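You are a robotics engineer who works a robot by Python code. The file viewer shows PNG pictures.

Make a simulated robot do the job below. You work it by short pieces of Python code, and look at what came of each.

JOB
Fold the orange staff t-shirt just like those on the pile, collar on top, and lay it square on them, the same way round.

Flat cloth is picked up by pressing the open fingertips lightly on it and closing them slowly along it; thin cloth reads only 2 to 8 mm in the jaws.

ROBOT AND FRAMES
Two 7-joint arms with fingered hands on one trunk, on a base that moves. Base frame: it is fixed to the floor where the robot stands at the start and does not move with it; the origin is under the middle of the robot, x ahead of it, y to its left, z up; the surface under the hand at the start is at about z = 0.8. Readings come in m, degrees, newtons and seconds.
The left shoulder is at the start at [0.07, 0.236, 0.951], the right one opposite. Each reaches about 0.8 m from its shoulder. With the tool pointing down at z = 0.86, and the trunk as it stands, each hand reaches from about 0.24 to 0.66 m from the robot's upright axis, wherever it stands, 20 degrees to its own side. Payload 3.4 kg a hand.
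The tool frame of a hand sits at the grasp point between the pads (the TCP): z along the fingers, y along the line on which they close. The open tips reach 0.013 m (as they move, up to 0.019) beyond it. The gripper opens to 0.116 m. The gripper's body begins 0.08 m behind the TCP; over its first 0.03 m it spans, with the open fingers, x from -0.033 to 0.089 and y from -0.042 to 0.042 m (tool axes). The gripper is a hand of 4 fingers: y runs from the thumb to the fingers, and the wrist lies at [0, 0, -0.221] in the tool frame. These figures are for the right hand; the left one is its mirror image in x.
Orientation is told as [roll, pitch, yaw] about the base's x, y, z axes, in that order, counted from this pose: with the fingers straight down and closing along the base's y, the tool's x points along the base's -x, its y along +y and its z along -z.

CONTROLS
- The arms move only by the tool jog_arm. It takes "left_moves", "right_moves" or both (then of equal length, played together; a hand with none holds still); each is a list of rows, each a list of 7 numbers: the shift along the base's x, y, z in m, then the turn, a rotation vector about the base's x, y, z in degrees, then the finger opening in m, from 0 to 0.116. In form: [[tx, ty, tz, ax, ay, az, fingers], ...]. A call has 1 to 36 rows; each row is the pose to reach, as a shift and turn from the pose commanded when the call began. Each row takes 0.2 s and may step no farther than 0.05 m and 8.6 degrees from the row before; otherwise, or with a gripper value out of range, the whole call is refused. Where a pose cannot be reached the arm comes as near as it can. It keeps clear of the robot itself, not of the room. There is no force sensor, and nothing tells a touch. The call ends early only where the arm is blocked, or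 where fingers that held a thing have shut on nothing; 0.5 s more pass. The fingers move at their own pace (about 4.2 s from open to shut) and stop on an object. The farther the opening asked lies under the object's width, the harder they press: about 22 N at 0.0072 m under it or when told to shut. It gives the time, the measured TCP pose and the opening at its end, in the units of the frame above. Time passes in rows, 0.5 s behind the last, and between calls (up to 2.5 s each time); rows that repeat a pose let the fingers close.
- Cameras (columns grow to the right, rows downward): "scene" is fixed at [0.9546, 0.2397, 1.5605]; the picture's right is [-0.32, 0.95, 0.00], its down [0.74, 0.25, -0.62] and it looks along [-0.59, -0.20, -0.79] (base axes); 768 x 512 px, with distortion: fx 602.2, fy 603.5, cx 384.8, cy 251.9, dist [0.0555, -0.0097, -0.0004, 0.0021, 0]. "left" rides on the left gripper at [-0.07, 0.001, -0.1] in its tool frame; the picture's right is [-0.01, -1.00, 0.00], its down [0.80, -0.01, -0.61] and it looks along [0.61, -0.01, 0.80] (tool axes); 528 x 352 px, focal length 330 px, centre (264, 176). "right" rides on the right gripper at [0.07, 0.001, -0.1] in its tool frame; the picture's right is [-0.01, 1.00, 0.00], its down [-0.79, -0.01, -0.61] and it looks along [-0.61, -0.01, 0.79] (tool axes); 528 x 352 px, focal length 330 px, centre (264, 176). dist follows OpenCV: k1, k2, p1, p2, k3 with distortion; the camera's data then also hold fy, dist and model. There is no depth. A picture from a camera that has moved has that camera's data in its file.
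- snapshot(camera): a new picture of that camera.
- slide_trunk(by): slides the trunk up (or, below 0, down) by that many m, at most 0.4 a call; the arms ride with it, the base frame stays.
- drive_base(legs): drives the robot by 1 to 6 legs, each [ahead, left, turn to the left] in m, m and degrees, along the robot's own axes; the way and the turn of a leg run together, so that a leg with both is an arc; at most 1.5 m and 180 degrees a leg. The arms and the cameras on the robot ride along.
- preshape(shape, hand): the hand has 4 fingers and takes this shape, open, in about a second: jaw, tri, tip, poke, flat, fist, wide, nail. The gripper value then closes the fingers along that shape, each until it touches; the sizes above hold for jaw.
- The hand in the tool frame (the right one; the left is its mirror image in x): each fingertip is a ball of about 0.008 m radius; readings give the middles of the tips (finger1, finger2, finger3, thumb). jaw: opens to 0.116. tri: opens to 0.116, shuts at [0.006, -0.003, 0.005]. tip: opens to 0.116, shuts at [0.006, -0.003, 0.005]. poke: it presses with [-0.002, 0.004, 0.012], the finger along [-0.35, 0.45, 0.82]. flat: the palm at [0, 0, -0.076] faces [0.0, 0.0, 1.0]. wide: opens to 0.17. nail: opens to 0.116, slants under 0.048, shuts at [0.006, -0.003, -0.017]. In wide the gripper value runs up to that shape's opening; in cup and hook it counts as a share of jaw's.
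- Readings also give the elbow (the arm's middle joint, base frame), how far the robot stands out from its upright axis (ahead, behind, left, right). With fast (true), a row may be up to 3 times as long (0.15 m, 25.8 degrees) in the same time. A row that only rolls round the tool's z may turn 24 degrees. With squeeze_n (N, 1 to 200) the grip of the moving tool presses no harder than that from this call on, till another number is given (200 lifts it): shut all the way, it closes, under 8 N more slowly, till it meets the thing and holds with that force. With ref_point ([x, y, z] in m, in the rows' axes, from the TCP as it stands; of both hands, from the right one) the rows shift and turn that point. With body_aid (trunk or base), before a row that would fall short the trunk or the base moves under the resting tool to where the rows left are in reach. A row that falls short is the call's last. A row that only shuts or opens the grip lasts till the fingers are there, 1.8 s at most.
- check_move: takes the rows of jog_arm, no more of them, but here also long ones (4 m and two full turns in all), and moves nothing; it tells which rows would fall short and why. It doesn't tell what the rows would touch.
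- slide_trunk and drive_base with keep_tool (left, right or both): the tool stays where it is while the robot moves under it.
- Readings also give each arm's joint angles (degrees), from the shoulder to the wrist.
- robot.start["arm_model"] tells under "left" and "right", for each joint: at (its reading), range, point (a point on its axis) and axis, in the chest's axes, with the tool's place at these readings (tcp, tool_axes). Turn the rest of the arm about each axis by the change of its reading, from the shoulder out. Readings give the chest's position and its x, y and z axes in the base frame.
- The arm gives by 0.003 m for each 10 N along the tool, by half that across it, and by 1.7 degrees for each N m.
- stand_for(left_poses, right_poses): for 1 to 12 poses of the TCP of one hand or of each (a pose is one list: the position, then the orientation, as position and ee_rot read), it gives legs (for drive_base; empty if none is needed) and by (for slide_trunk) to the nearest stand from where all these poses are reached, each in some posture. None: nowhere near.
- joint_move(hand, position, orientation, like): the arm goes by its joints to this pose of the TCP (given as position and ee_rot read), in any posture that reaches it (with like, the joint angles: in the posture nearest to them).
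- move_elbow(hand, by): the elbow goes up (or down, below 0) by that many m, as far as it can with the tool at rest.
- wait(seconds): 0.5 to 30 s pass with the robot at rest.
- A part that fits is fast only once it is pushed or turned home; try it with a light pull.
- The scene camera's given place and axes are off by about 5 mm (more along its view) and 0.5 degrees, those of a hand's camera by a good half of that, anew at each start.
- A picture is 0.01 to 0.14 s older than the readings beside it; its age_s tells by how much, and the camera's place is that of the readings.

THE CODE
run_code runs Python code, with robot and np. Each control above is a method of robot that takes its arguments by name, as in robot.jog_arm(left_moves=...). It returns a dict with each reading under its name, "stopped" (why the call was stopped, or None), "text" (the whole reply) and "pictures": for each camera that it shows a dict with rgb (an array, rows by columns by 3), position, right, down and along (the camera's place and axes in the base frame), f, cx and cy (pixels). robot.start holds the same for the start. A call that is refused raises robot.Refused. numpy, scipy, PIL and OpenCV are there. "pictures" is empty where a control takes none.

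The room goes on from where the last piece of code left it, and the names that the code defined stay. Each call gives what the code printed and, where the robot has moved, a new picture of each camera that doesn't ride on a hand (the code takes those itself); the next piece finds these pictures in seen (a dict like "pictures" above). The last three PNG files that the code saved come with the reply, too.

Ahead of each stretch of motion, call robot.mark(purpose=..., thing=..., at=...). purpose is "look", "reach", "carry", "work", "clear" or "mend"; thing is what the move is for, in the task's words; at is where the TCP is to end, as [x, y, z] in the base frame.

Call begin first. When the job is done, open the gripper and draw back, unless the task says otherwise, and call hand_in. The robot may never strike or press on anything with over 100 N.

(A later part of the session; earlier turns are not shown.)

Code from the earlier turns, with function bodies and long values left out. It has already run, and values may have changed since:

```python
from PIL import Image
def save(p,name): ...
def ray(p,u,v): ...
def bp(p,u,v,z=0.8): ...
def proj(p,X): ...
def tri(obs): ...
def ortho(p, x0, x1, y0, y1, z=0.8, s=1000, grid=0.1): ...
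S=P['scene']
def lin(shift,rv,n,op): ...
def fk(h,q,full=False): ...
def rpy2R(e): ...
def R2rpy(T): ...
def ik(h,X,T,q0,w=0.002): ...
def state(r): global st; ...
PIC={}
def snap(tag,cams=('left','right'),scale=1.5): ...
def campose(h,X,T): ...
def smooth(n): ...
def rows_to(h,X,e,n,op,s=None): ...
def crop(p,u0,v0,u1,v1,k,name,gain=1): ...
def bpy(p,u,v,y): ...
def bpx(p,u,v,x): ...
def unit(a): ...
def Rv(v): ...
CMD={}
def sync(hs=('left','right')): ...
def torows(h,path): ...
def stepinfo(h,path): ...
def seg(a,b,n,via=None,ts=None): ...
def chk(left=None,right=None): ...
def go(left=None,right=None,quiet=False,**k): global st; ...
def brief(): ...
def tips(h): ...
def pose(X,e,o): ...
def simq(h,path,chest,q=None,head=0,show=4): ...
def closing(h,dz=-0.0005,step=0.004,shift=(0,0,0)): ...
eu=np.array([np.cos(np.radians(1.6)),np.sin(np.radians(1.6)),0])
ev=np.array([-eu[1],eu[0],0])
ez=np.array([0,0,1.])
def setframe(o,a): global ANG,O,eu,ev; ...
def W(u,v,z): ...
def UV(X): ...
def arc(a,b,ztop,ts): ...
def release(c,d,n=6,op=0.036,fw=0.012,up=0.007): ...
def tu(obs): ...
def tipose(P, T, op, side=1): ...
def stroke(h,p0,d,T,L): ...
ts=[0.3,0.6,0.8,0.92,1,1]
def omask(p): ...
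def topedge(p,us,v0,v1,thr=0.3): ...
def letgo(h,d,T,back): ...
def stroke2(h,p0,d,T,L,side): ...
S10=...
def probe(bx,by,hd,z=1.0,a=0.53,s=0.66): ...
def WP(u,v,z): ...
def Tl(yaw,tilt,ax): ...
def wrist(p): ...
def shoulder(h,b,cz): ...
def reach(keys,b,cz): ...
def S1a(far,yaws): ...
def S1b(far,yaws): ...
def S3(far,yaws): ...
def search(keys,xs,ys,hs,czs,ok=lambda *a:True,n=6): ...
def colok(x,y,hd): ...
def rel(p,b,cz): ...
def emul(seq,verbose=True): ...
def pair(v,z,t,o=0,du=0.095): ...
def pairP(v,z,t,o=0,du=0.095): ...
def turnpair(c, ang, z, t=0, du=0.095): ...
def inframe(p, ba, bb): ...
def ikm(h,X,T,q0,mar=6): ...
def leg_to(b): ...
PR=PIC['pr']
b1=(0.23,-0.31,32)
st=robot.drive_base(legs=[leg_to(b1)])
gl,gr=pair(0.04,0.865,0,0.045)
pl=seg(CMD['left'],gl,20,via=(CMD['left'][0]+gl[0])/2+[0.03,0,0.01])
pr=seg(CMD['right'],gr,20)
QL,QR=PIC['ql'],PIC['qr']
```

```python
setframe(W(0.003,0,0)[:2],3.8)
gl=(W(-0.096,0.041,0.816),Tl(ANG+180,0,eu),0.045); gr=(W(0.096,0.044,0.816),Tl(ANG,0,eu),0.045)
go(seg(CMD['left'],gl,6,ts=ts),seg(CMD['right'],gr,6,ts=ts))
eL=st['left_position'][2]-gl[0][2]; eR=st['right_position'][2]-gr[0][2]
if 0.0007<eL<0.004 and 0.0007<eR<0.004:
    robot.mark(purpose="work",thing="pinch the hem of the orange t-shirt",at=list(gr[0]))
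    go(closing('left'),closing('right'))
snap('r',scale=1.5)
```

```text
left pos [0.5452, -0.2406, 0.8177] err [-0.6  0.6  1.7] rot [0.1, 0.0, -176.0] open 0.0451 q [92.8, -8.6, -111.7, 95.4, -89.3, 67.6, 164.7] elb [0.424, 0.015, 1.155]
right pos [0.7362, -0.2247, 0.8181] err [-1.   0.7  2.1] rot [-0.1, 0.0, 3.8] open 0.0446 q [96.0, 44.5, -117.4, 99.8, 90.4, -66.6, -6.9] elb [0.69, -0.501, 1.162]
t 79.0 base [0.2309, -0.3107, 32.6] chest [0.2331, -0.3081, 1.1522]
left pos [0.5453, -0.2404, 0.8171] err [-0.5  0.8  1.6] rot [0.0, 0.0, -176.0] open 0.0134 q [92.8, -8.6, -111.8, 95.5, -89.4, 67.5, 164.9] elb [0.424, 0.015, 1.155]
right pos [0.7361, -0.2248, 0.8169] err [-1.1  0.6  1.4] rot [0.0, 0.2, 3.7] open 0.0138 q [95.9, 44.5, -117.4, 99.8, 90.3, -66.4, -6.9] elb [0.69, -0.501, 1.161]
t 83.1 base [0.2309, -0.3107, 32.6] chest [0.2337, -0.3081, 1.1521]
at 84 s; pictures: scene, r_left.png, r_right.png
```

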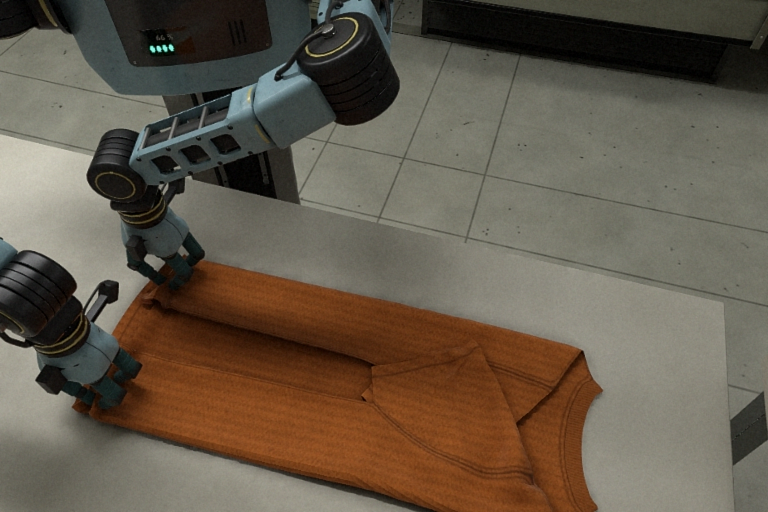

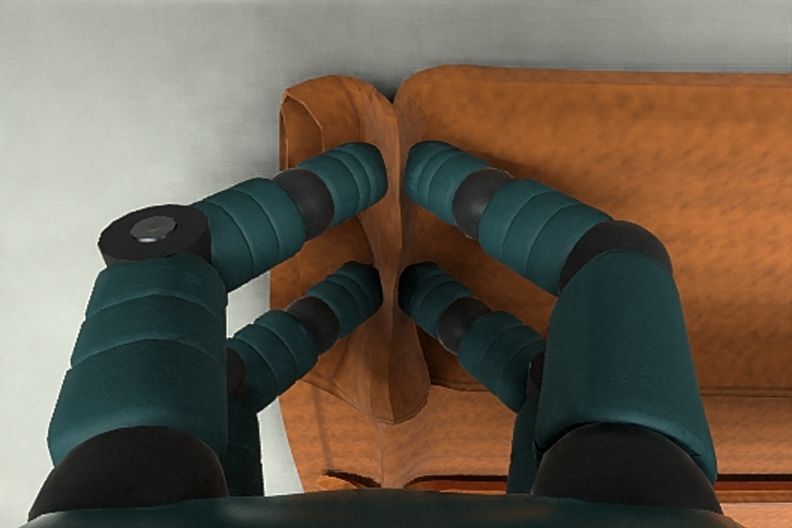

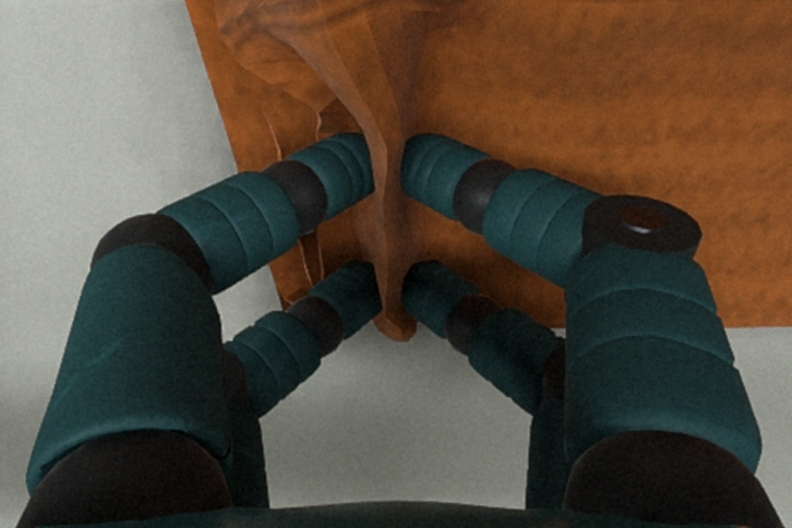

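```python
brief()
S11=robot.snapshot(camera='scene')['pictures']['scene']
print('scene',[UV(bp(S11,u,v,z))[:2].round(3) for u,v,z in [(582,349,0.808),(602,391,0.804),(597,508,0.804),(364,398,0.81),(72,407,0.803)]])
print('before',[UV(bp(S10,u,v,z))[:2].round(3) for u,v,z in [(597,352,0.808),(618,394,0.804),(376,400,0.81),(62,406,0.803)]])
RR,RL=PIC['rr'],PIC['rl']
print('R hem',[UV(bp(RR,u/1.5,v/1.5,0.803))[:2].round(3) for u,v in [(184,0),(240,170),(282,308)]],'L hem',[UV(bp(RL,u/1.5,v/1.5,0.803))[:2].round(3) for u,v in [(280,105),(271,280),(296,488)]])
print(UV(CMD['left'][0]),UV(CMD['right'][0]))
crop(S11,40,230,240,440,5,'c1.png',1.5); crop(RR,100,0,340,240,4,'c2.png',1.9)
```

```text
left pos [0.5453, -0.2404, 0.8171] err [-0.5  0.8  1.6] rot [0.0, 0.0, -176.0] open 0.0134 q [92.8, -8.6, -111.8, 95.5, -89.4, 67.5, 164.9] elb [0.424, 0.015, 1.155]
right pos [0.7361, -0.2248, 0.8169] err [-1.1  0.6  1.4] rot [0.0, 0.2, 3.7] open 0.0138 q [95.9, 44.5, -117.4, 99.8, 90.3, -66.4, -6.9] elb [0.69, -0.501, 1.161]
t 83.1 base [0.2309, -0.3107, 32.6] chest [0.2337, -0.3081, 1.1521]
scene [array([-0.133,  0.654]), array([-0.078,  0.684]), array([0.076, 0.682]), array([0.018, 0.379]), array([0.122, 0.009])]
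before [array([-0.133,  0.674]), array([-0.079,  0.704]), array([0.016, 0.395]), array([ 0.124, -0.004])]
R hem [array([0.043, 0.003]), array([0.081, 0.007]), array([0.128, 0.01 ])] L hem [array([-0.125,  0.015]), array([-0.073,  0.005]), array([ 0.045, -0.   ])]
[-0.096   0.041   0.8155] [0.096  0.044  0.8155]
at 87 s; pictures: c1.png, c2.png
```

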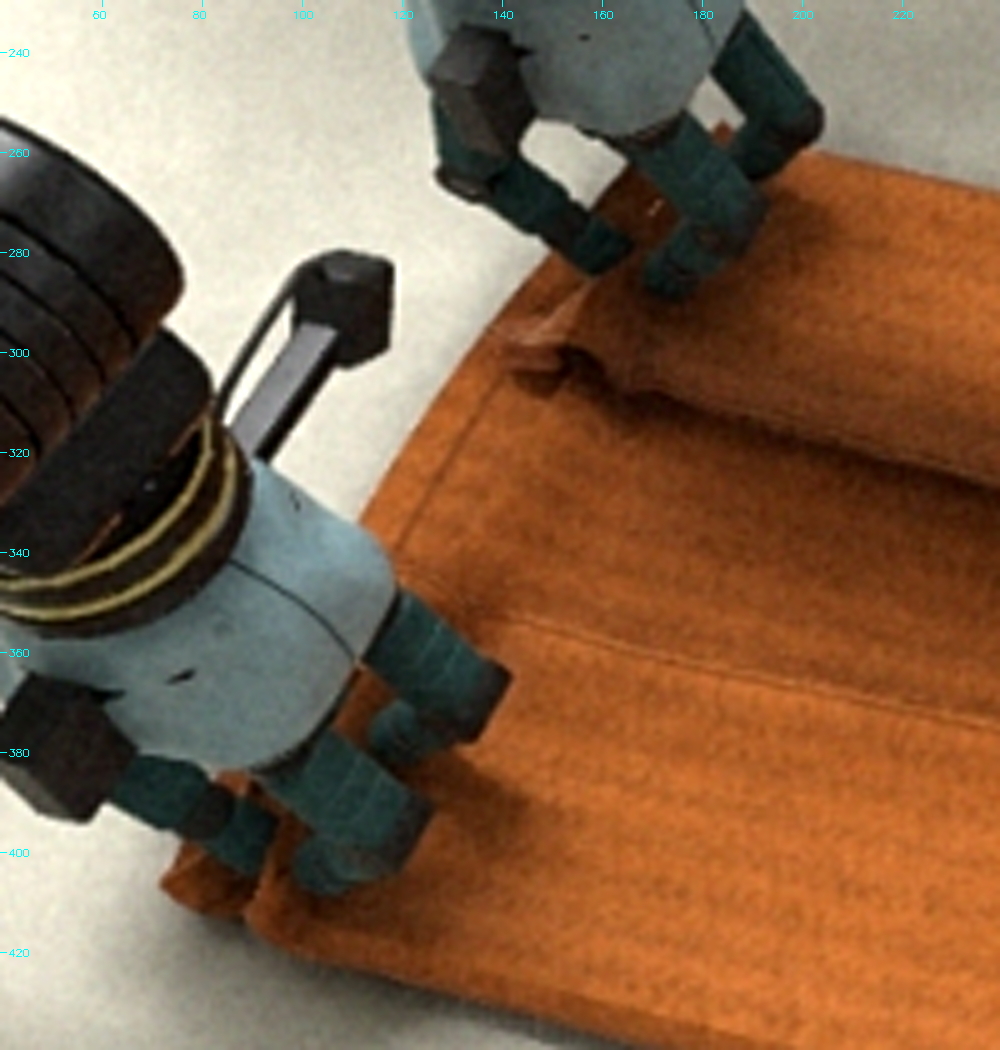

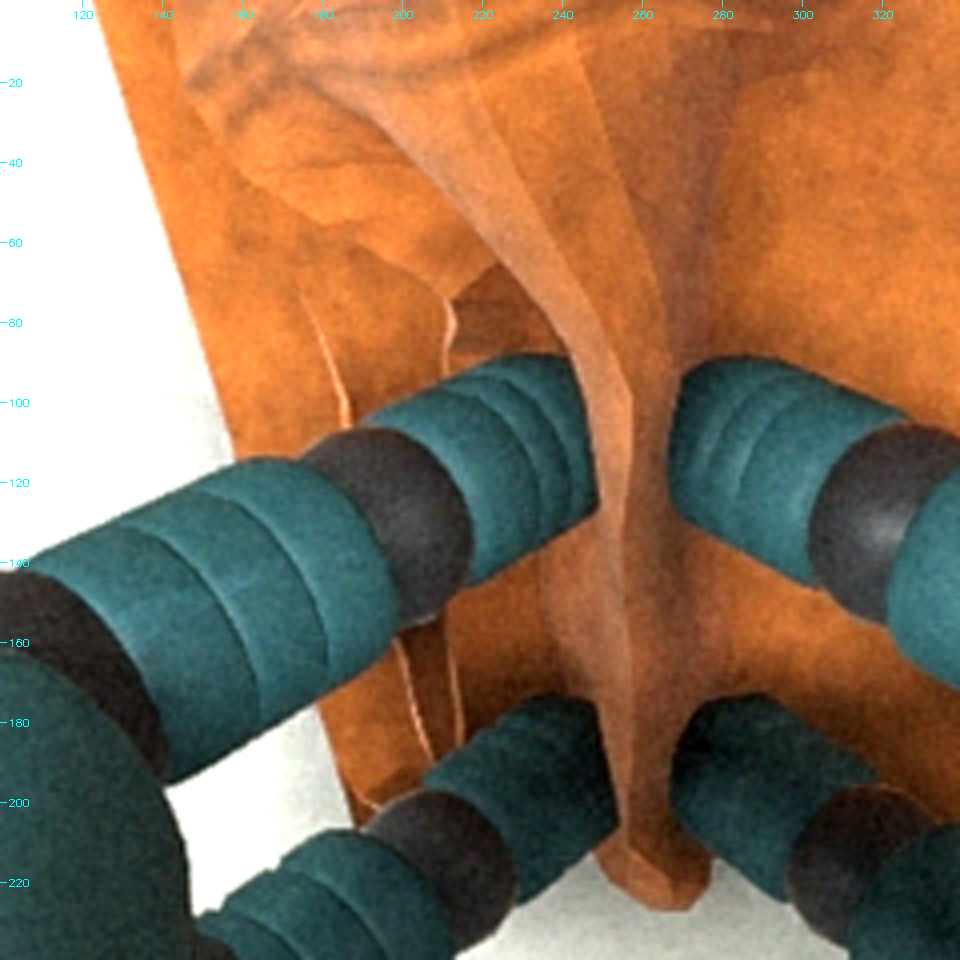

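```python
aL,aR=CMD['left'],CMD['right']
gl=(W(-0.096,0.099,0.95),Tl(ANG+180,-8,eu),0); gr=(W(0.096,0.101,0.95),Tl(ANG,-8,eu),0)
pl=seg(aL,gl,10,via=W(-0.096,0.05,0.89)); pr=seg(aR,gr,10,via=W(0.096,0.053,0.89))
if chk(pl,pr):
    robot.mark(purpose="work",thing="fold the hem of the orange t-shirt up to its shoulders",at=list(W(0.096,0.592,0.836)))
    go(pl,pr); snap('s',scale=1.5)
```

```text
left 10 max step 0.019 m 1.0 deg
right 10 max step 0.019 m 1.0 deg
every row is in reach
left fingertips at the last pose, as now bent (base frame): [[0.523, -0.191, 0.95], [0.561, -0.191, 0.949], [0.56, -0.173, 0.947], [0.522, -0.174, 0.947]]
right fingertips at the last pose, as now bent (base frame): [[0.713, -0.162, 0.948], [0.751, -0.159, 0.947], [0.752, -0.177, 0.949], [0.715, -0.18, 0.95]]
left pos [0.5412, -0.1822, 0.9502] err [-0.7  1.1  0.2] rot [7.8, 0.0, -176.1] open 0.0133 q [102.7, 12.8, -97.2, 109.0, -76.5, 74.8, 155.4] elb [0.37, 0.1, 1.208]
right pos [0.7327, -0.1674, 0.9503] err [-0.7  1.2  0.3] rot [-8.1, 0.1, 3.6] open 0.0134 q [106.4, 30.4, -108.7, 88.1, 103.6, -88.6, -6.8] elb [0.683, -0.436, 1.214]
t 89.6 base [0.2309, -0.3107, 32.6] chest [0.2343, -0.3071, 1.1519]
at 90 s; pictures: scene, s_left.png, s_right.png
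```

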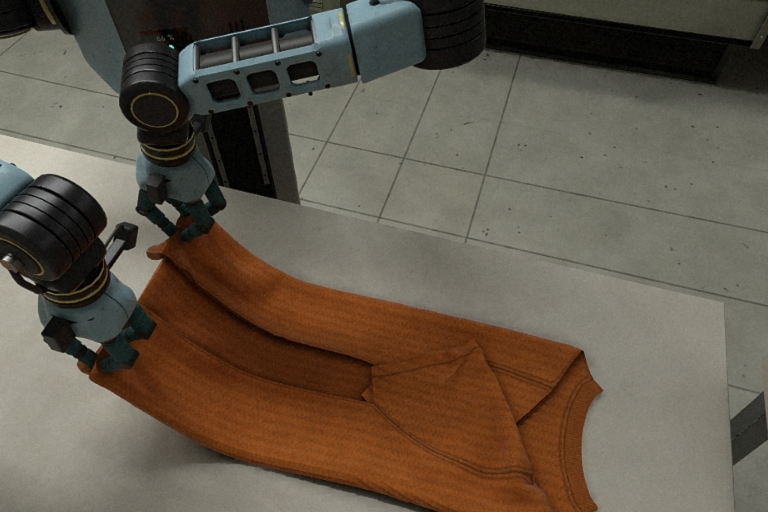

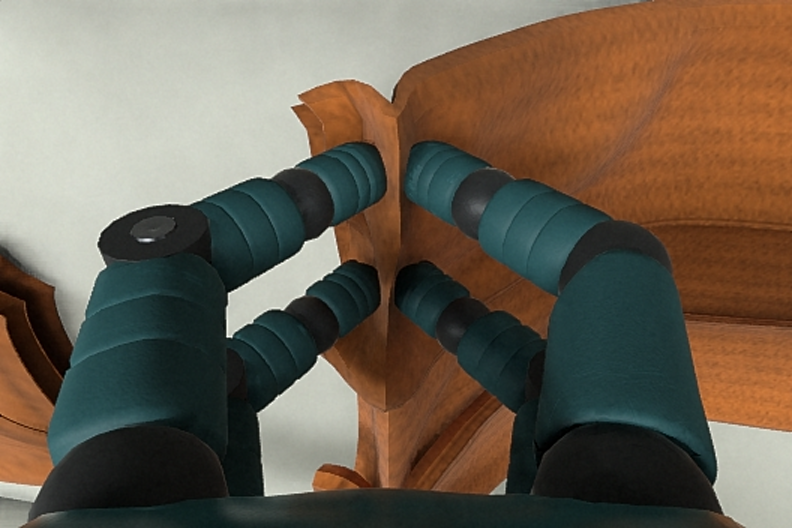

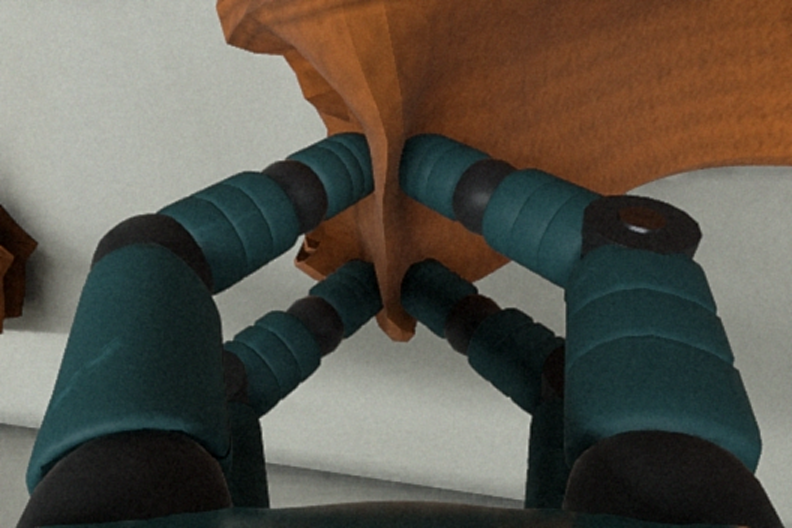

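```python
x,y,hd=st['robot x, y, heading']
tgt=(x+0.43*ev[0],y+0.43*ev[1],hd)
st=robot.drive_base(legs=[leg_to(tgt)]); print(st['stopped']); sync(); brief()
print(UV(CMD['left'][0]),UV(CMD['right'][0]))
gl=(W(-0.096,0.586,0.842),Tl(ANG+180,-25,eu),0); gr=(W(0.096,0.587,0.842),Tl(ANG,-25,eu),0)
pl=seg(CMD['left'],gl,10,via=W(-0.096,0.575,0.89)); pr=seg(CMD['right'],gr,10,via=W(0.096,0.576,0.89))
if not st['stopped'] and chk(pl,pr):
    go(pl,pr)
snap('t',scale=1.5)
S12=robot.snapshot(camera='scene')['pictures']['scene']
Image.fromarray(ortho(S12,0.35,0.9,-0.15,0.55,z=0.815,s=1400,grid=0.05)).save('o1.png')
```

```text
None
left pos [0.5111, 0.247, 0.9499] err [0. 0. 0.] rot [7.9, -0.1, -175.4] open 0.0133 q [102.6, 12.7, -97.3, 109.0, -76.5, 74.8, 155.4] elb [0.337, 0.526, 1.208]
right pos [0.7023, 0.2641, 0.9501] err [0. 0. 0.] rot [-8.2, 0.1, 4.3] open 0.0134 q [106.4, 30.4, -108.7, 88.1, 103.6, -88.6, -6.8] elb [0.656, -0.006, 1.214]
t 93.1 base [0.201, 0.1192, 33.3] chest [0.2055, 0.1187, 1.1519]
[-0.0983  0.5304  0.9499] [0.0937 0.5348 0.9501]
left 10 max step 0.016 m 2.2 deg
right 10 max step 0.016 m 2.2 deg
every row is in reach
left fingertips at the last pose, as now bent (base frame): [[0.491, 0.294, 0.844], [0.529, 0.294, 0.844], [0.528, 0.31, 0.836], [0.49, 0.308, 0.836]]
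right fingertips at the last pose, as now bent (base frame): [[0.682, 0.32, 0.838], [0.72, 0.322, 0.837], [0.721, 0.307, 0.844], [0.683, 0.303, 0.845]]
left pos [0.5093, 0.3015, 0.8419] err [-0.4 -1.1 -0.1] rot [25.1, 0.0, -176.4] open 0.0133 q [84.4, 30.3, -103.4, 107.8, -81.0, 58.0, 132.1] elb [0.276, 0.584, 1.121]
right pos [0.7015, 0.3161, 0.8421] err [ 0.3 -0.3  0.1] rot [-24.8, -0.1, 3.9] open 0.0133 q [88.6, 0.3, -114.0, 47.4, 98.9, -95.3, -14.9] elb [0.605, 0.128, 1.134]
t 96.6 base [0.201, 0.1194, 33.3] chest [0.205, 0.1191, 1.1519]
at 97 s; pictures: scene, t_left.png, t_right.png, o1.png
```

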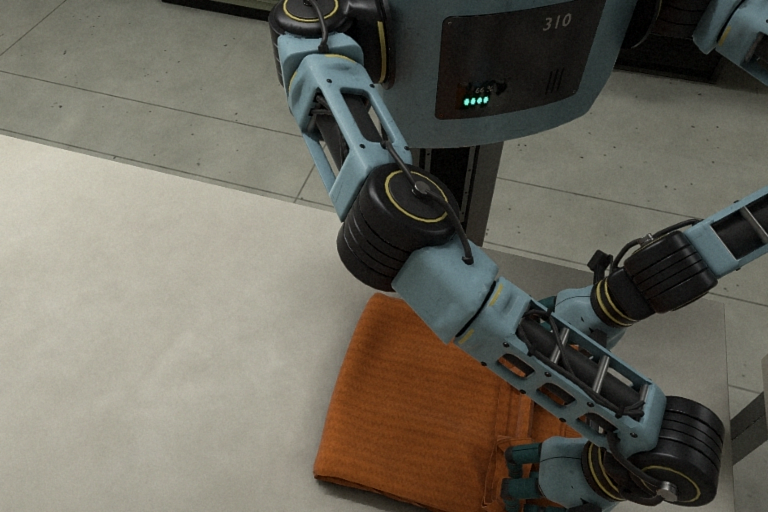

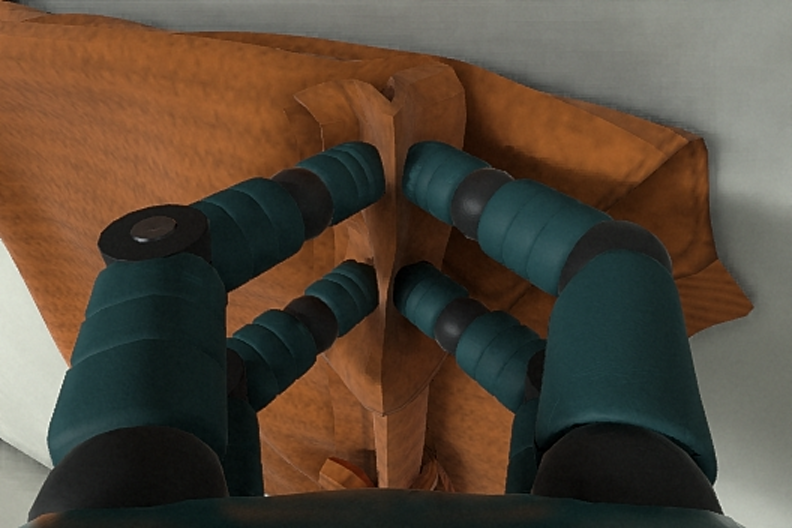

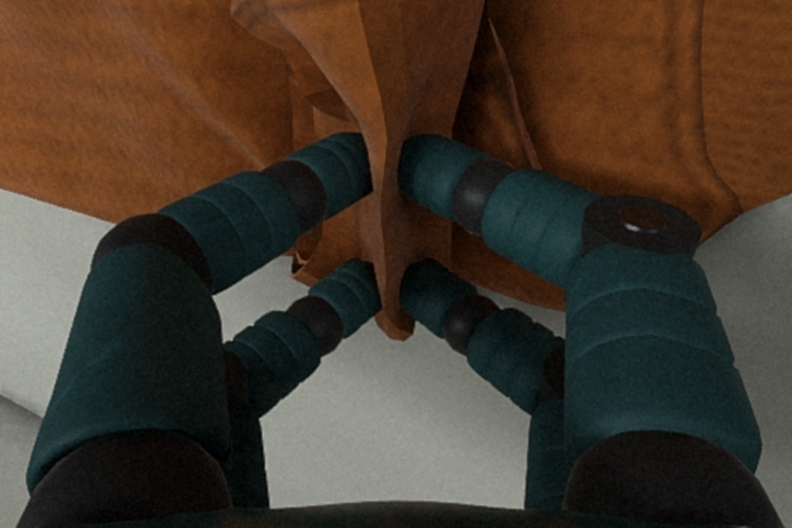

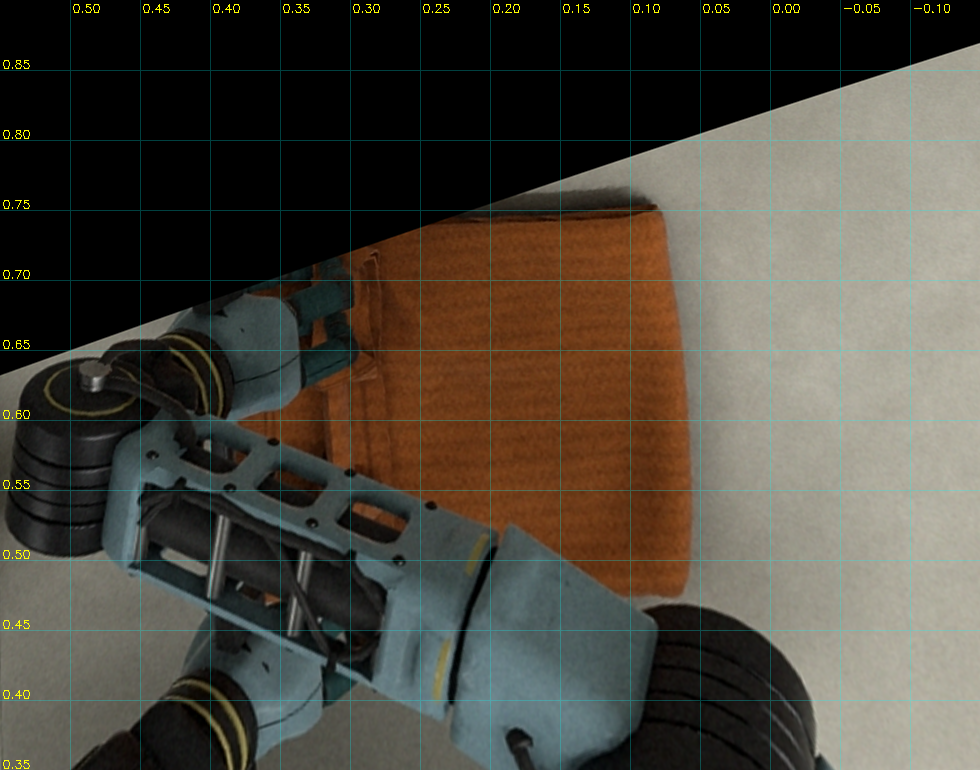

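```python
TL_,TR_=PIC['tl'],PIC['tr']
print('L: shoulder, collar tip',[UV(bp(TL_,u/1.5,v/1.5,z))[:2].round(3) for u,v,z in [(706,138,0.808),(752,310,0.804),(720,258,0.804)]])
print('L: fold',[UV(bp(TL_,u/1.5,v/1.5,z))[:2].round(3) for u,v,z in [(0,240,0.815),(68,368,0.815)]])
print('L: near side',[UV(bp(TL_,u/1.5,v/1.5,z))[:2].round(3) for u,v,z in [(170,30,0.806),(400,55,0.806),(560,92,0.806)]])
print('R: far side',[UV(bp(TR_,u/1.5,v/1.5,z))[:2].round(3) for u,v,z in [(0,188,0.812),(110,220,0.812),(270,280,0.812),(455,287,0.808),(560,308,0.808),(740,213,0.804)]])
print('scene fold',[UV(bp(S12,u,v,0.815))[:2].round(3) for u,v in [(372,297),(352,335),(335,385),(322,430),(313,473)]])
crop(S12,290,260,600,512,4,'c1.png',1.5)
```

```text
L: shoulder, collar tip [array([-0.122,  0.645]), array([-0.077,  0.671]), array([-0.091,  0.659])]
L: fold [array([-0.002,  0.321]), array([0.113, 0.312])]
L: near side [array([-0.128,  0.488]), array([-0.13 ,  0.569]), array([-0.127,  0.612])]
R: far side [array([0.15 , 0.346]), array([0.148, 0.427]), array([0.154, 0.516]), array([0.134, 0.593]), array([0.131, 0.627]), array([0.09 , 0.662])]
scene fold [array([-0.137,  0.347]), array([-0.067,  0.337]), array([0.012, 0.337]), array([0.075, 0.34 ]), array([0.128, 0.346])]
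at 97 s; pictures: c1.png
```

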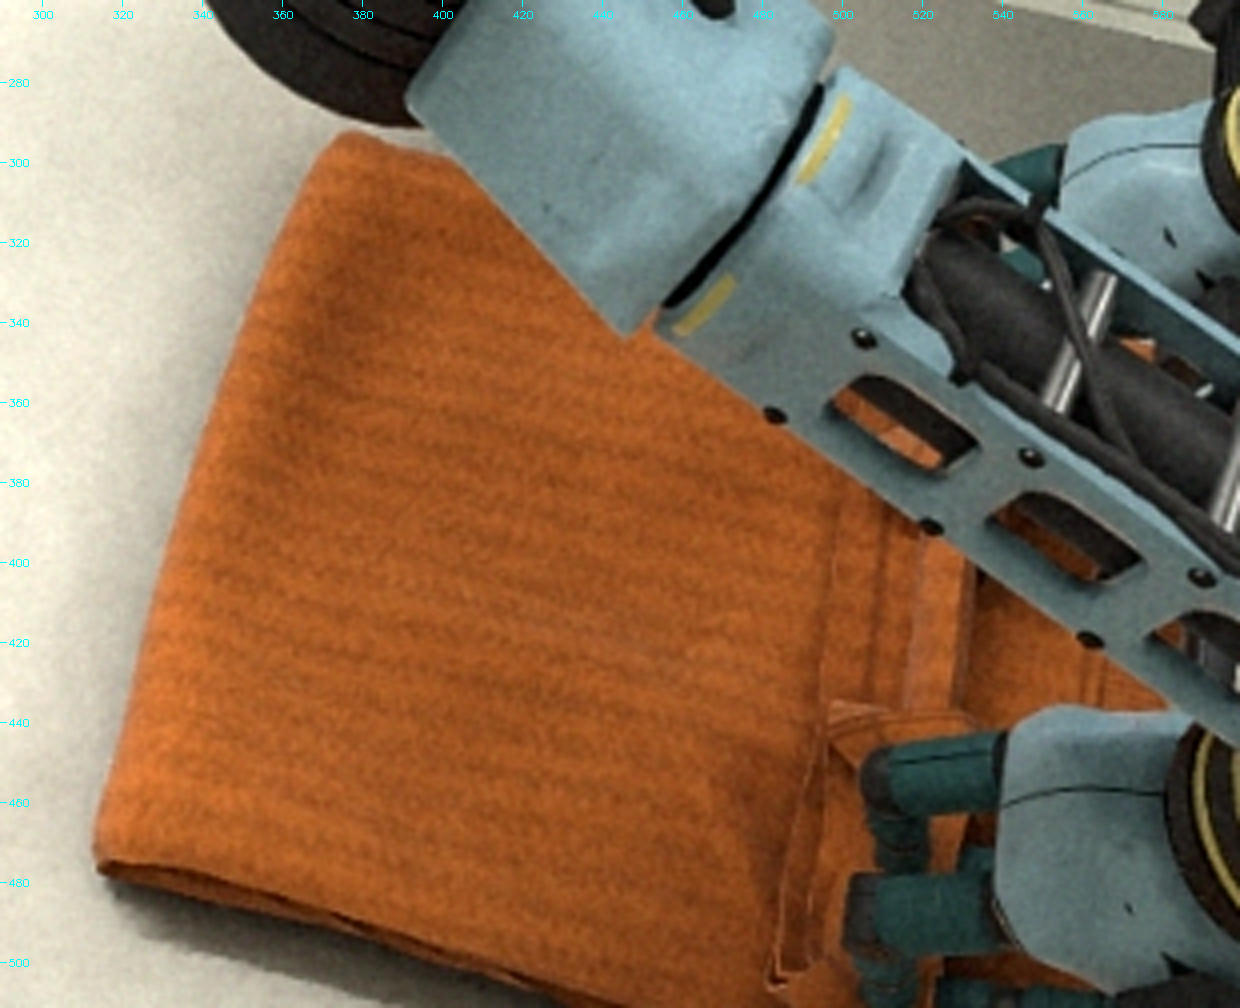

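```python
print('tips in scene',proj(S12,tips('right'))[0].round(1))
gl=(W(-0.096,0.562,0.843),Tl(ANG+180,-25,eu),0); gr=(W(0.096,0.563,0.843),Tl(ANG,-25,eu),0)
pl=seg(CMD['left'],gl,8,via=W(-0.096,0.553,0.905)); pr=seg(CMD['right'],gr,8,via=W(0.096,0.554,0.905))
if chk(pl,pr):
    go(pl,pr)
snap('u',scale=1.5)
S13=robot.snapshot(camera='scene')['pictures']['scene']
def leftedge(p,vs,u0,u1,thr=0.3):
    m=omask(p); out=[]
    for v in vs:
        row=m[v,u0:u1]; i=np.argmax(row>thr)
        if i>0: out.append((u0+i-1+(thr-row[i-1])/(row[i]-row[i-1]),v))
    return out
for Sx in (S12,S13): print([UV(bp(Sx,u,v,0.815))[:2].round(3).tolist() for u,v in leftedge(Sx,range(305,475,27),250,420)])
```

```text
tips in scene [[525.5 478.6]
 [521.1 512.1]
 [508.3 506.5]
 [511.2 472.7]]
left 8 max step 0.013 m 0.0 deg
right 8 max step 0.013 m 0.0 deg
every row is in reach
left fingertips at the last pose, as now bent (base frame): [[0.493, 0.269, 0.844], [0.531, 0.269, 0.844], [0.53, 0.285, 0.838], [0.492, 0.285, 0.837]]
right fingertips at the last pose, as now bent (base frame): [[0.683, 0.296, 0.839], [0.721, 0.298, 0.838], [0.722, 0.283, 0.845], [0.685, 0.279, 0.845]]
left pos [0.5113, 0.2773, 0.8431] err [ 0.  -1.4  0.1] rot [25.1, 0.0, -176.4] open 0.0133 q [84.5, 26.8, -103.2, 107.9, -82.4, 57.4, 136.3] elb [0.29, 0.575, 1.12]
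right pos [0.7029, 0.2916, 0.8432] err [ 0.1 -0.8  0.2] rot [-24.8, -0.1, 3.8] open 0.0133 q [91.7, 6.8, -116.0, 58.2, 100.3, -93.4, -11.5] elb [0.624, 0.103, 1.146]
t 99.1 base [0.201, 0.1194, 33.3] chest [0.2051, 0.119, 1.1506]
[[-0.121, 0.342], [-0.073, 0.338], [-0.028, 0.337], [0.013, 0.337], [0.052, 0.339], [0.087, 0.343], [0.121, 0.345]]
[[-0.121, 0.342], [-0.073, 0.338], [-0.028, 0.337], [0.013, 0.337], [0.052, 0.339], [0.088, 0.343], [0.122, 0.345]]
at 99 s; pictures: scene, u_left.png, u_right.png
```

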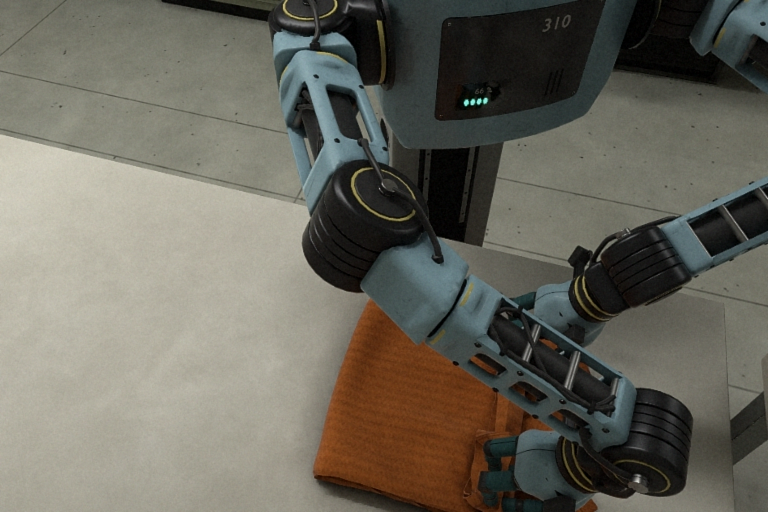

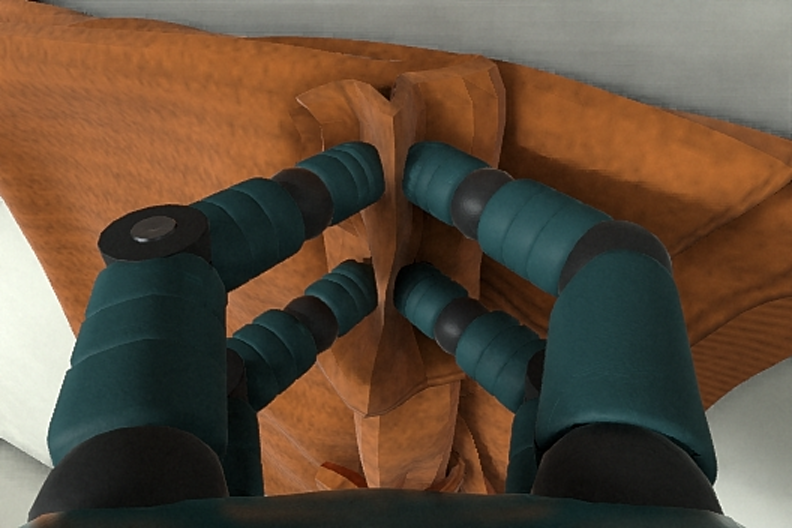

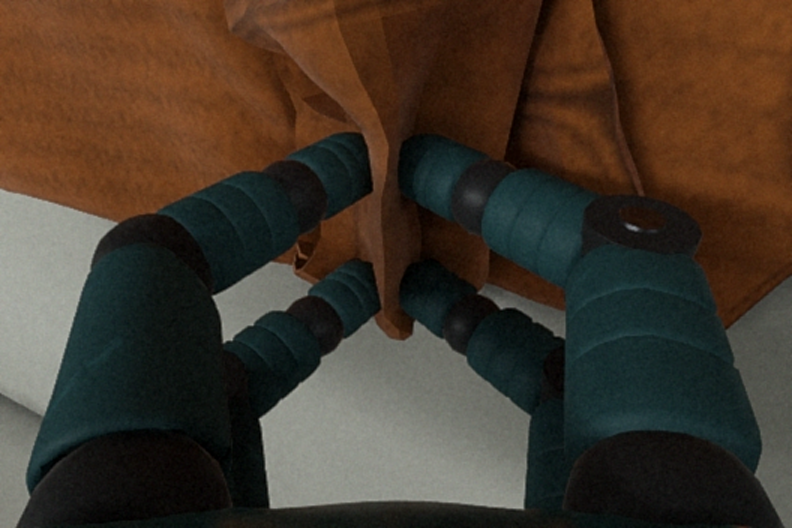

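```python
from scipy.interpolate import CubicSpline
def spline_vz(keys,n):
    k=np.array(keys,float); d=np.r_[0,np.cumsum(np.hypot(np.diff(k[:,0]),np.diff(k[:,1])))]
    cs=CubicSpline(d/d[-1],k,bc_type='natural'); return cs(smooth(n))
def pairs(arr,o=0,du=0.096):
    return [(W(-du,v,z),Tl(ANG+180,t,eu),o) for v,z,t in arr],[(W(du,v+0.001,z),Tl(ANG,t,eu),o) for v,z,t in arr]
up=spline_vz([(0.562,0.843,-25),(0.50,0.96,-25),(0.41,1.045,-25),(0.34,1.065,-25),(0.295,1.04,-25)],18)
pl,pr=pairs(up); ok=chk(pl,pr)
q=simq('left',pl,np.array(st['chest position']),head=33.3,show=6); q=simq('right',pr,np.array(st['chest position']),head=33.3,show=6)
```

```text
left 18 max step 0.028 m 0.0 deg
right 18 max step 0.028 m 0.0 deg
every row is in reach
left fingertips at the last pose, as now bent (base frame): [[0.511, 0.003, 1.041], [0.549, 0.003, 1.041], [0.548, 0.019, 1.035], [0.51, 0.018, 1.034]]
right fingertips at the last pose, as now bent (base frame): [[0.701, 0.03, 1.036], [0.739, 0.032, 1.035], [0.74, 0.017, 1.042], [0.702, 0.013, 1.042]]
left 5 [ 93.  21. -95. 110. -75.  64. 146.] 0.000 0.0 elbow [0.32 0.56 1.16]
left 11 [105.  -0. -84.  98. -65.  70. 159.] 0.000 0.0 elbow [0.37 0.47 1.23]
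left 17 [107. -20. -85.  83. -67.  67. 163.] 0.000 0.0 elbow [0.4  0.38 1.23]
right 5 [ 104.   20. -113.   77.  104. -101.   -8.] 0.000 0.0 elbow [0.65 0.04 1.21]
right 11 [ 121.   44. -111.   98.  107. -113.  -12.] 0.000 0.0 elbow [ 0.64 -0.08  1.25]
right 17 [ 128.   64. -118.  112.  100. -114.  -18.] 0.000 0.0 elbow [ 0.62 -0.17  1.23]
at 99 s; pictures: scene
```

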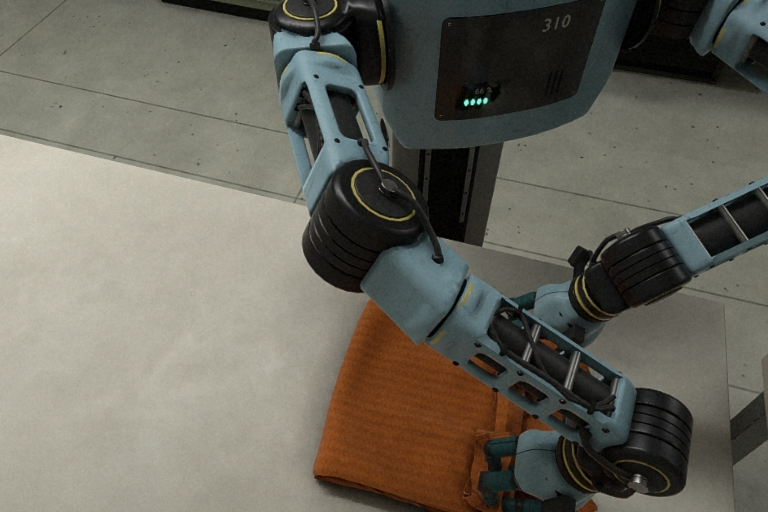

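```python
def relcam(p,b,cz):
    Rz=Rv([0,0,-b[2]]); q=dict(p); q['position']=Rz@(p['position']-np.array([b[0],b[1],cz]))
    for k in ('right','down','along'): q[k]=Rz@p[k]
    return q
print('led',tri([(relcam(S,(0.0036,-0.0024,-0.1),0.9506),384,100),(relcam(S,(0.3273,-0.002,-0.6),1.151),291,128),(relcam(S,(0.138,0.0025,-0.8),1.152),350,39),(relcam(S,(0.201,0.1194,33.3),1.151),476,100)]))
Rz=Rv([0,0,-33.3])
for p in pl[10::2]+pl[-1:]:
    print((Rz@(campose('left',p[0],p[1])['position']-[0.201,0.1194,1.151])).round(3),(Rz@(p[0]-[0.201,0.1194,1.151])).round(3))
```

```text
led (array([ 0.1235, -0.0432, -0.0688]), [array([-3.2,  1.1]), array([ 1.9, -1.7]), array([1.2, 1.3]), array([ 0.8, -1.9])])
[ 0.236 -0.09  -0.021] [ 0.277 -0.16  -0.113]
[ 0.213 -0.132  0.002] [ 0.254 -0.202 -0.089]
[ 0.193 -0.167  0.003] [ 0.233 -0.238 -0.088]
[ 0.179 -0.191 -0.013] [ 0.22  -0.262 -0.104]
[ 0.175 -0.199 -0.02 ] [ 0.215 -0.27  -0.111]
at 99 s; pictures: none, as the robot has not moved
```

```python
up=spline_vz([(0.562,0.843,-25),(0.50,0.96,-25),(0.41,1.045,-25),(0.345,1.063,-25),(0.303,1.035,-25)],16)
dn=spline_vz([(0.303,1.035,-25),(0.37,0.99,-25),(0.46,0.915,-25),(0.52,0.862,-25),(0.553,0.843,-25)],16)
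pl,pr=pairs(np.r_[up,dn])
if chk(pl,pr):
    robot.mark(purpose="mend",thing="lay the cross fold of the orange t-shirt again, as long as those on the pile",at=list(pr[-1][0]))
    go(pl,pr)
snap('v',scale=1.5)
S14=robot.snapshot(camera='scene')['pictures']['scene']
print([UV(bp(S14,u,v,0.815))[:2].round(3).tolist() for u,v in leftedge(S14,range(305,475,27),250,420)])
```

```text
left 32 max step 0.031 m 0.0 deg
right 32 max step 0.031 m 0.0 deg
every row is in reach
left fingertips at the last pose, as now bent (base frame): [[0.493, 0.26, 0.844], [0.532, 0.26, 0.844], [0.53, 0.276, 0.838], [0.492, 0.276, 0.837]]
right fingertips at the last pose, as now bent (base frame): [[0.684, 0.287, 0.839], [0.722, 0.289, 0.838], [0.723, 0.274, 0.845], [0.685, 0.27, 0.845]]
left pos [0.512, 0.2684, 0.8429] err [ 0.1 -1.3 -0.1] rot [25.1, 0.0, -176.4] open 0.0133 q [88.4, 24.4, -107.3, 107.8, -79.7, 53.7, 137.0] elb [0.3, 0.569, 1.135]
right pos [0.7032, 0.2824, 0.8427] err [-0.2 -1.  -0.3] rot [-25.0, 0.0, 3.8] open 0.0131 q [94.2, 7.8, -120.0, 61.2, 103.8, -91.1, -11.1] elb [0.627, 0.098, 1.156]
t 106.3 base [0.201, 0.1194, 33.3] chest [0.2052, 0.1189, 1.1507]
[[-0.115, 0.318], [-0.067, 0.316], [-0.022, 0.316], [0.019, 0.316], [0.057, 0.318], [0.094, 0.319], [0.127, 0.323]]
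at 108 s; pictures: scene, v_left.png, v_right.png
```

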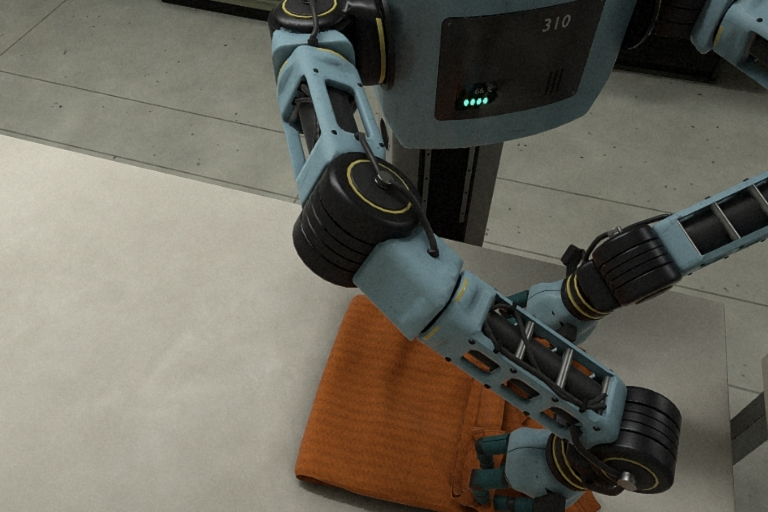

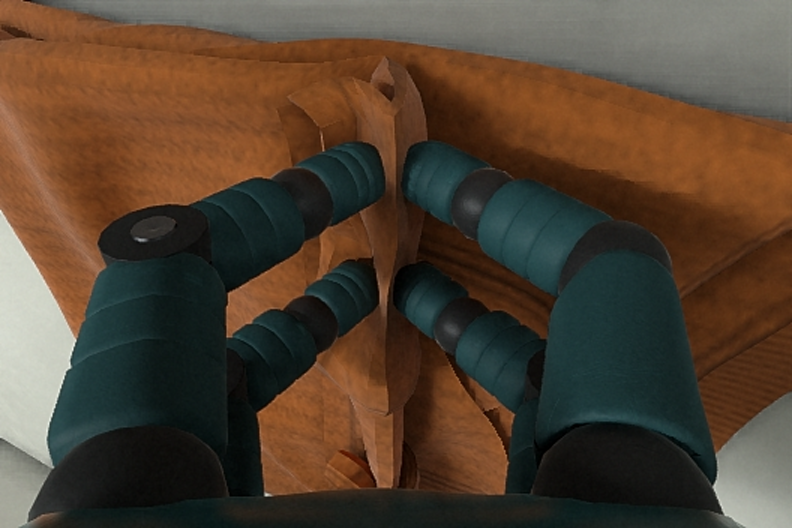

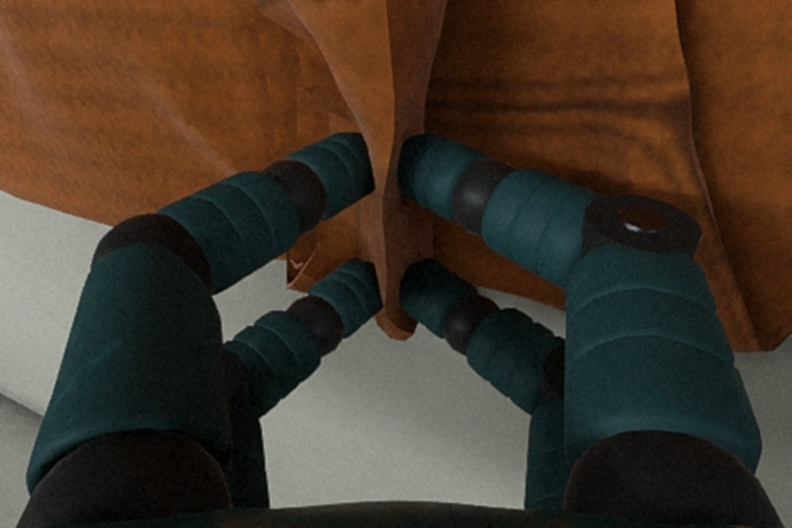

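```python
brief()
def fwd(h,dv):
    X,T,o=CMD[h]; return seg(CMD[h],(X+ev*dv,T,0),3)
def letgo2(h,yaw,u):
    a=fwd(h,0.011); X,T0,_=a[-1]
    a+=[(X+ev*0.003*i+ez*0.002*i,T0,[0.018,0.022,0.027,0.032][i-1]) for i in range(1,5)]
    b=(W(u,0.545,0.878),Tl(yaw,4,eu),0.06)
    return a+seg(a[-1],b,7,via=a[-1][0]+ez*0.028)
pl=letgo2('left',ANG+180,-0.09); pr=letgo2('right',ANG,0.09)
if chk(pl,pr):
    robot.mark(purpose="work",thing="let go of the hem and smooth it flat",at=list(pr[-1][0]))
    go(pl,pr); snap('w',scale=1.5)
S15=robot.snapshot(camera='scene')['pictures']['scene']
print([UV(bp(S15,u,v,0.815))[:2].round(3).tolist() for u,v in leftedge(S15,range(305,475,27),250,420)])
```

```text
left pos [0.512, 0.2684, 0.8429] err [ 0.1 -1.3 -0.1] rot [25.1, 0.0, -176.4] open 0.0133 q [88.4, 24.4, -107.3, 107.8, -79.7, 53.7, 137.0] elb [0.3, 0.569, 1.135]
right pos [0.7032, 0.2824, 0.8427] err [-0.2 -1.  -0.3] rot [-25.0, 0.0, 3.8] open 0.0131 q [94.2, 7.8, -120.0, 61.2, 103.8, -91.1, -11.1] elb [0.627, 0.098, 1.156]
t 106.3 base [0.201, 0.1194, 33.3] chest [0.2052, 0.1189, 1.1507]
left 14 max step 0.008 m 5.4 deg
right 14 max step 0.008 m 5.4 deg
every row is in reach
left fingertips at the last pose, as now bent (base frame): [[0.5, 0.253, 0.875], [0.538, 0.254, 0.874], [0.537, 0.27, 0.877], [0.499, 0.27, 0.877]]
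right fingertips at the last pose, as now bent (base frame): [[0.679, 0.279, 0.877], [0.717, 0.281, 0.876], [0.718, 0.265, 0.875], [0.68, 0.261, 0.874]]
left pos [0.5188, 0.261, 0.8783] err [ 0.4 -1.1  0.3] rot [-3.9, 0.1, -176.4] open 0.0594 q [102.4, 2.7, -109.0, 103.4, -83.4, 73.1, 158.1] elb [0.365, 0.489, 1.203]
right pos [0.6979, 0.2727, 0.8778] err [-0.1 -1.4 -0.2] rot [4.1, 0.1, 3.9] open 0.0595 q [101.6, 36.7, -114.1, 95.7, 98.2, -68.2, -5.0] elb [0.663, -0.034, 1.189]
t 115.4 base [0.201, 0.1194, 33.3] chest [0.2056, 0.1179, 1.1528]
[[-0.075, 0.346], [-0.025, 0.324], [0.017, 0.325], [0.055, 0.327], [0.091, 0.329], [0.125, 0.332]]
at 115 s; pictures: scene, w_left.png, w_right.png
```

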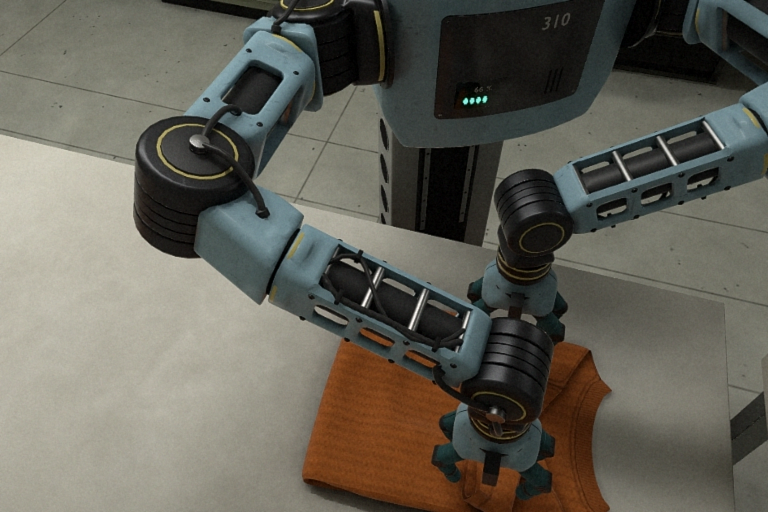

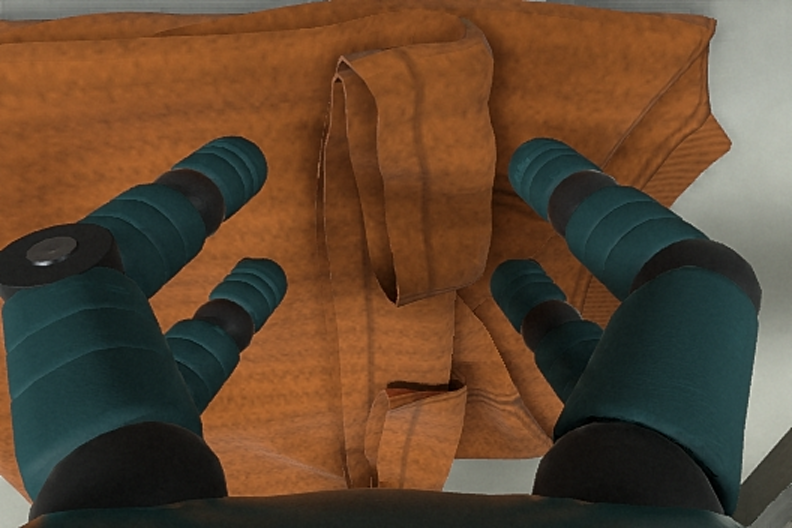

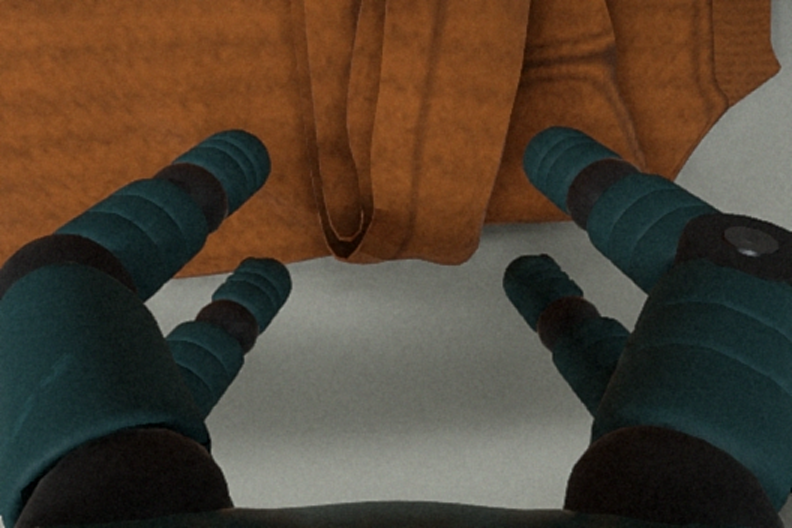

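```python
WL,WR=PIC['wl'],PIC['wr']
for z in (0.812,0.82,0.83):
    print(z,'L free',[UV(bp(WL,u/1.5,v/1.5,z))[:2].round(3).tolist() for u,v in [(340,58),(322,150),(325,260),(345,440)]],'crease',[UV(bp(WL,u/1.5,v/1.5,z))[:2].round(3).tolist() for u,v in [(490,45),(493,200),(452,370)]])
    print(z,'R free',[UV(bp(WR,u/1.5,v/1.5,z))[:2].round(3).tolist() for u,v in [(302,0),(312,160),(340,260)]],'crease',[UV(bp(WR,u/1.5,v/1.5,z))[:2].round(3).tolist() for u,v in [(529,0),(500,150),(470,262)]])
print('L shoulder, tip',[UV(bp(WL,u/1.5,v/1.5,z))[:2].round(3).tolist() for u,v,z in [(714,19,0.808),(732,145,0.805)]],'R tip',UV(bp(WR,781/1.5,68/1.5,0.805)))
print('tip tri',tu([(WL,732/1.5,145/1.5),(S15,611,391)]),tu([(WL,714/1.5,19/1.5),(S15,590,349)]))
print('armhole seam corner',tu([(WL,525/1.5,412/1.5),(WR,612/1.5,62/1.5)]))
crop(S15,400,330,640,512,5,'c1.png',1.5); crop(WL,170,0,400,340,3,'c2.png',1.1)
```

```text
0.812 L free [[-0.116, 0.531], [-0.085, 0.522], [-0.036, 0.519], [0.093, 0.52]] crease [[-0.119, 0.578], [-0.062, 0.586], [0.037, 0.578]]
0.812 R free [[0.047, 0.522], [0.098, 0.519], [0.143, 0.526]] crease [[0.048, 0.59], [0.097, 0.587], [0.147, 0.58]]
0.82 L free [[-0.118, 0.531], [-0.088, 0.523], [-0.042, 0.52], [0.081, 0.521]] crease [[-0.121, 0.576], [-0.067, 0.584], [0.027, 0.576]]
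0.82 R free [[0.045, 0.523], [0.094, 0.52], [0.137, 0.526]] crease [[0.046, 0.588], [0.093, 0.585], [0.141, 0.578]]
0.83 L free [[-0.12, 0.531], [-0.093, 0.524], [-0.049, 0.521], [0.066, 0.522]] crease [[-0.123, 0.574], [-0.073, 0.581], [0.016, 0.573]]
0.83 R free [[0.044, 0.524], [0.089, 0.521], [0.13, 0.527]] crease [[0.045, 0.585], [0.088, 0.582], [0.133, 0.576]]
L shoulder, tip [[-0.125, 0.652], [-0.08, 0.68]] R tip [0.0723 0.6873 0.805 ]
tip tri (array([-0.0787,  0.6907,  0.8004]), [[11.8, -2.3], [-4.2, 1.7]]) (array([-0.1282,  0.6573,  0.8117]), [[17.6, -5.6], [-4.8, 2.0]])
armhole seam corner (array([0.0646, 0.6177, 0.8198]), [[-0.5, -0.1], [0.9, 0.1]])
at 115 s; pictures: c1.png, c2.png
```

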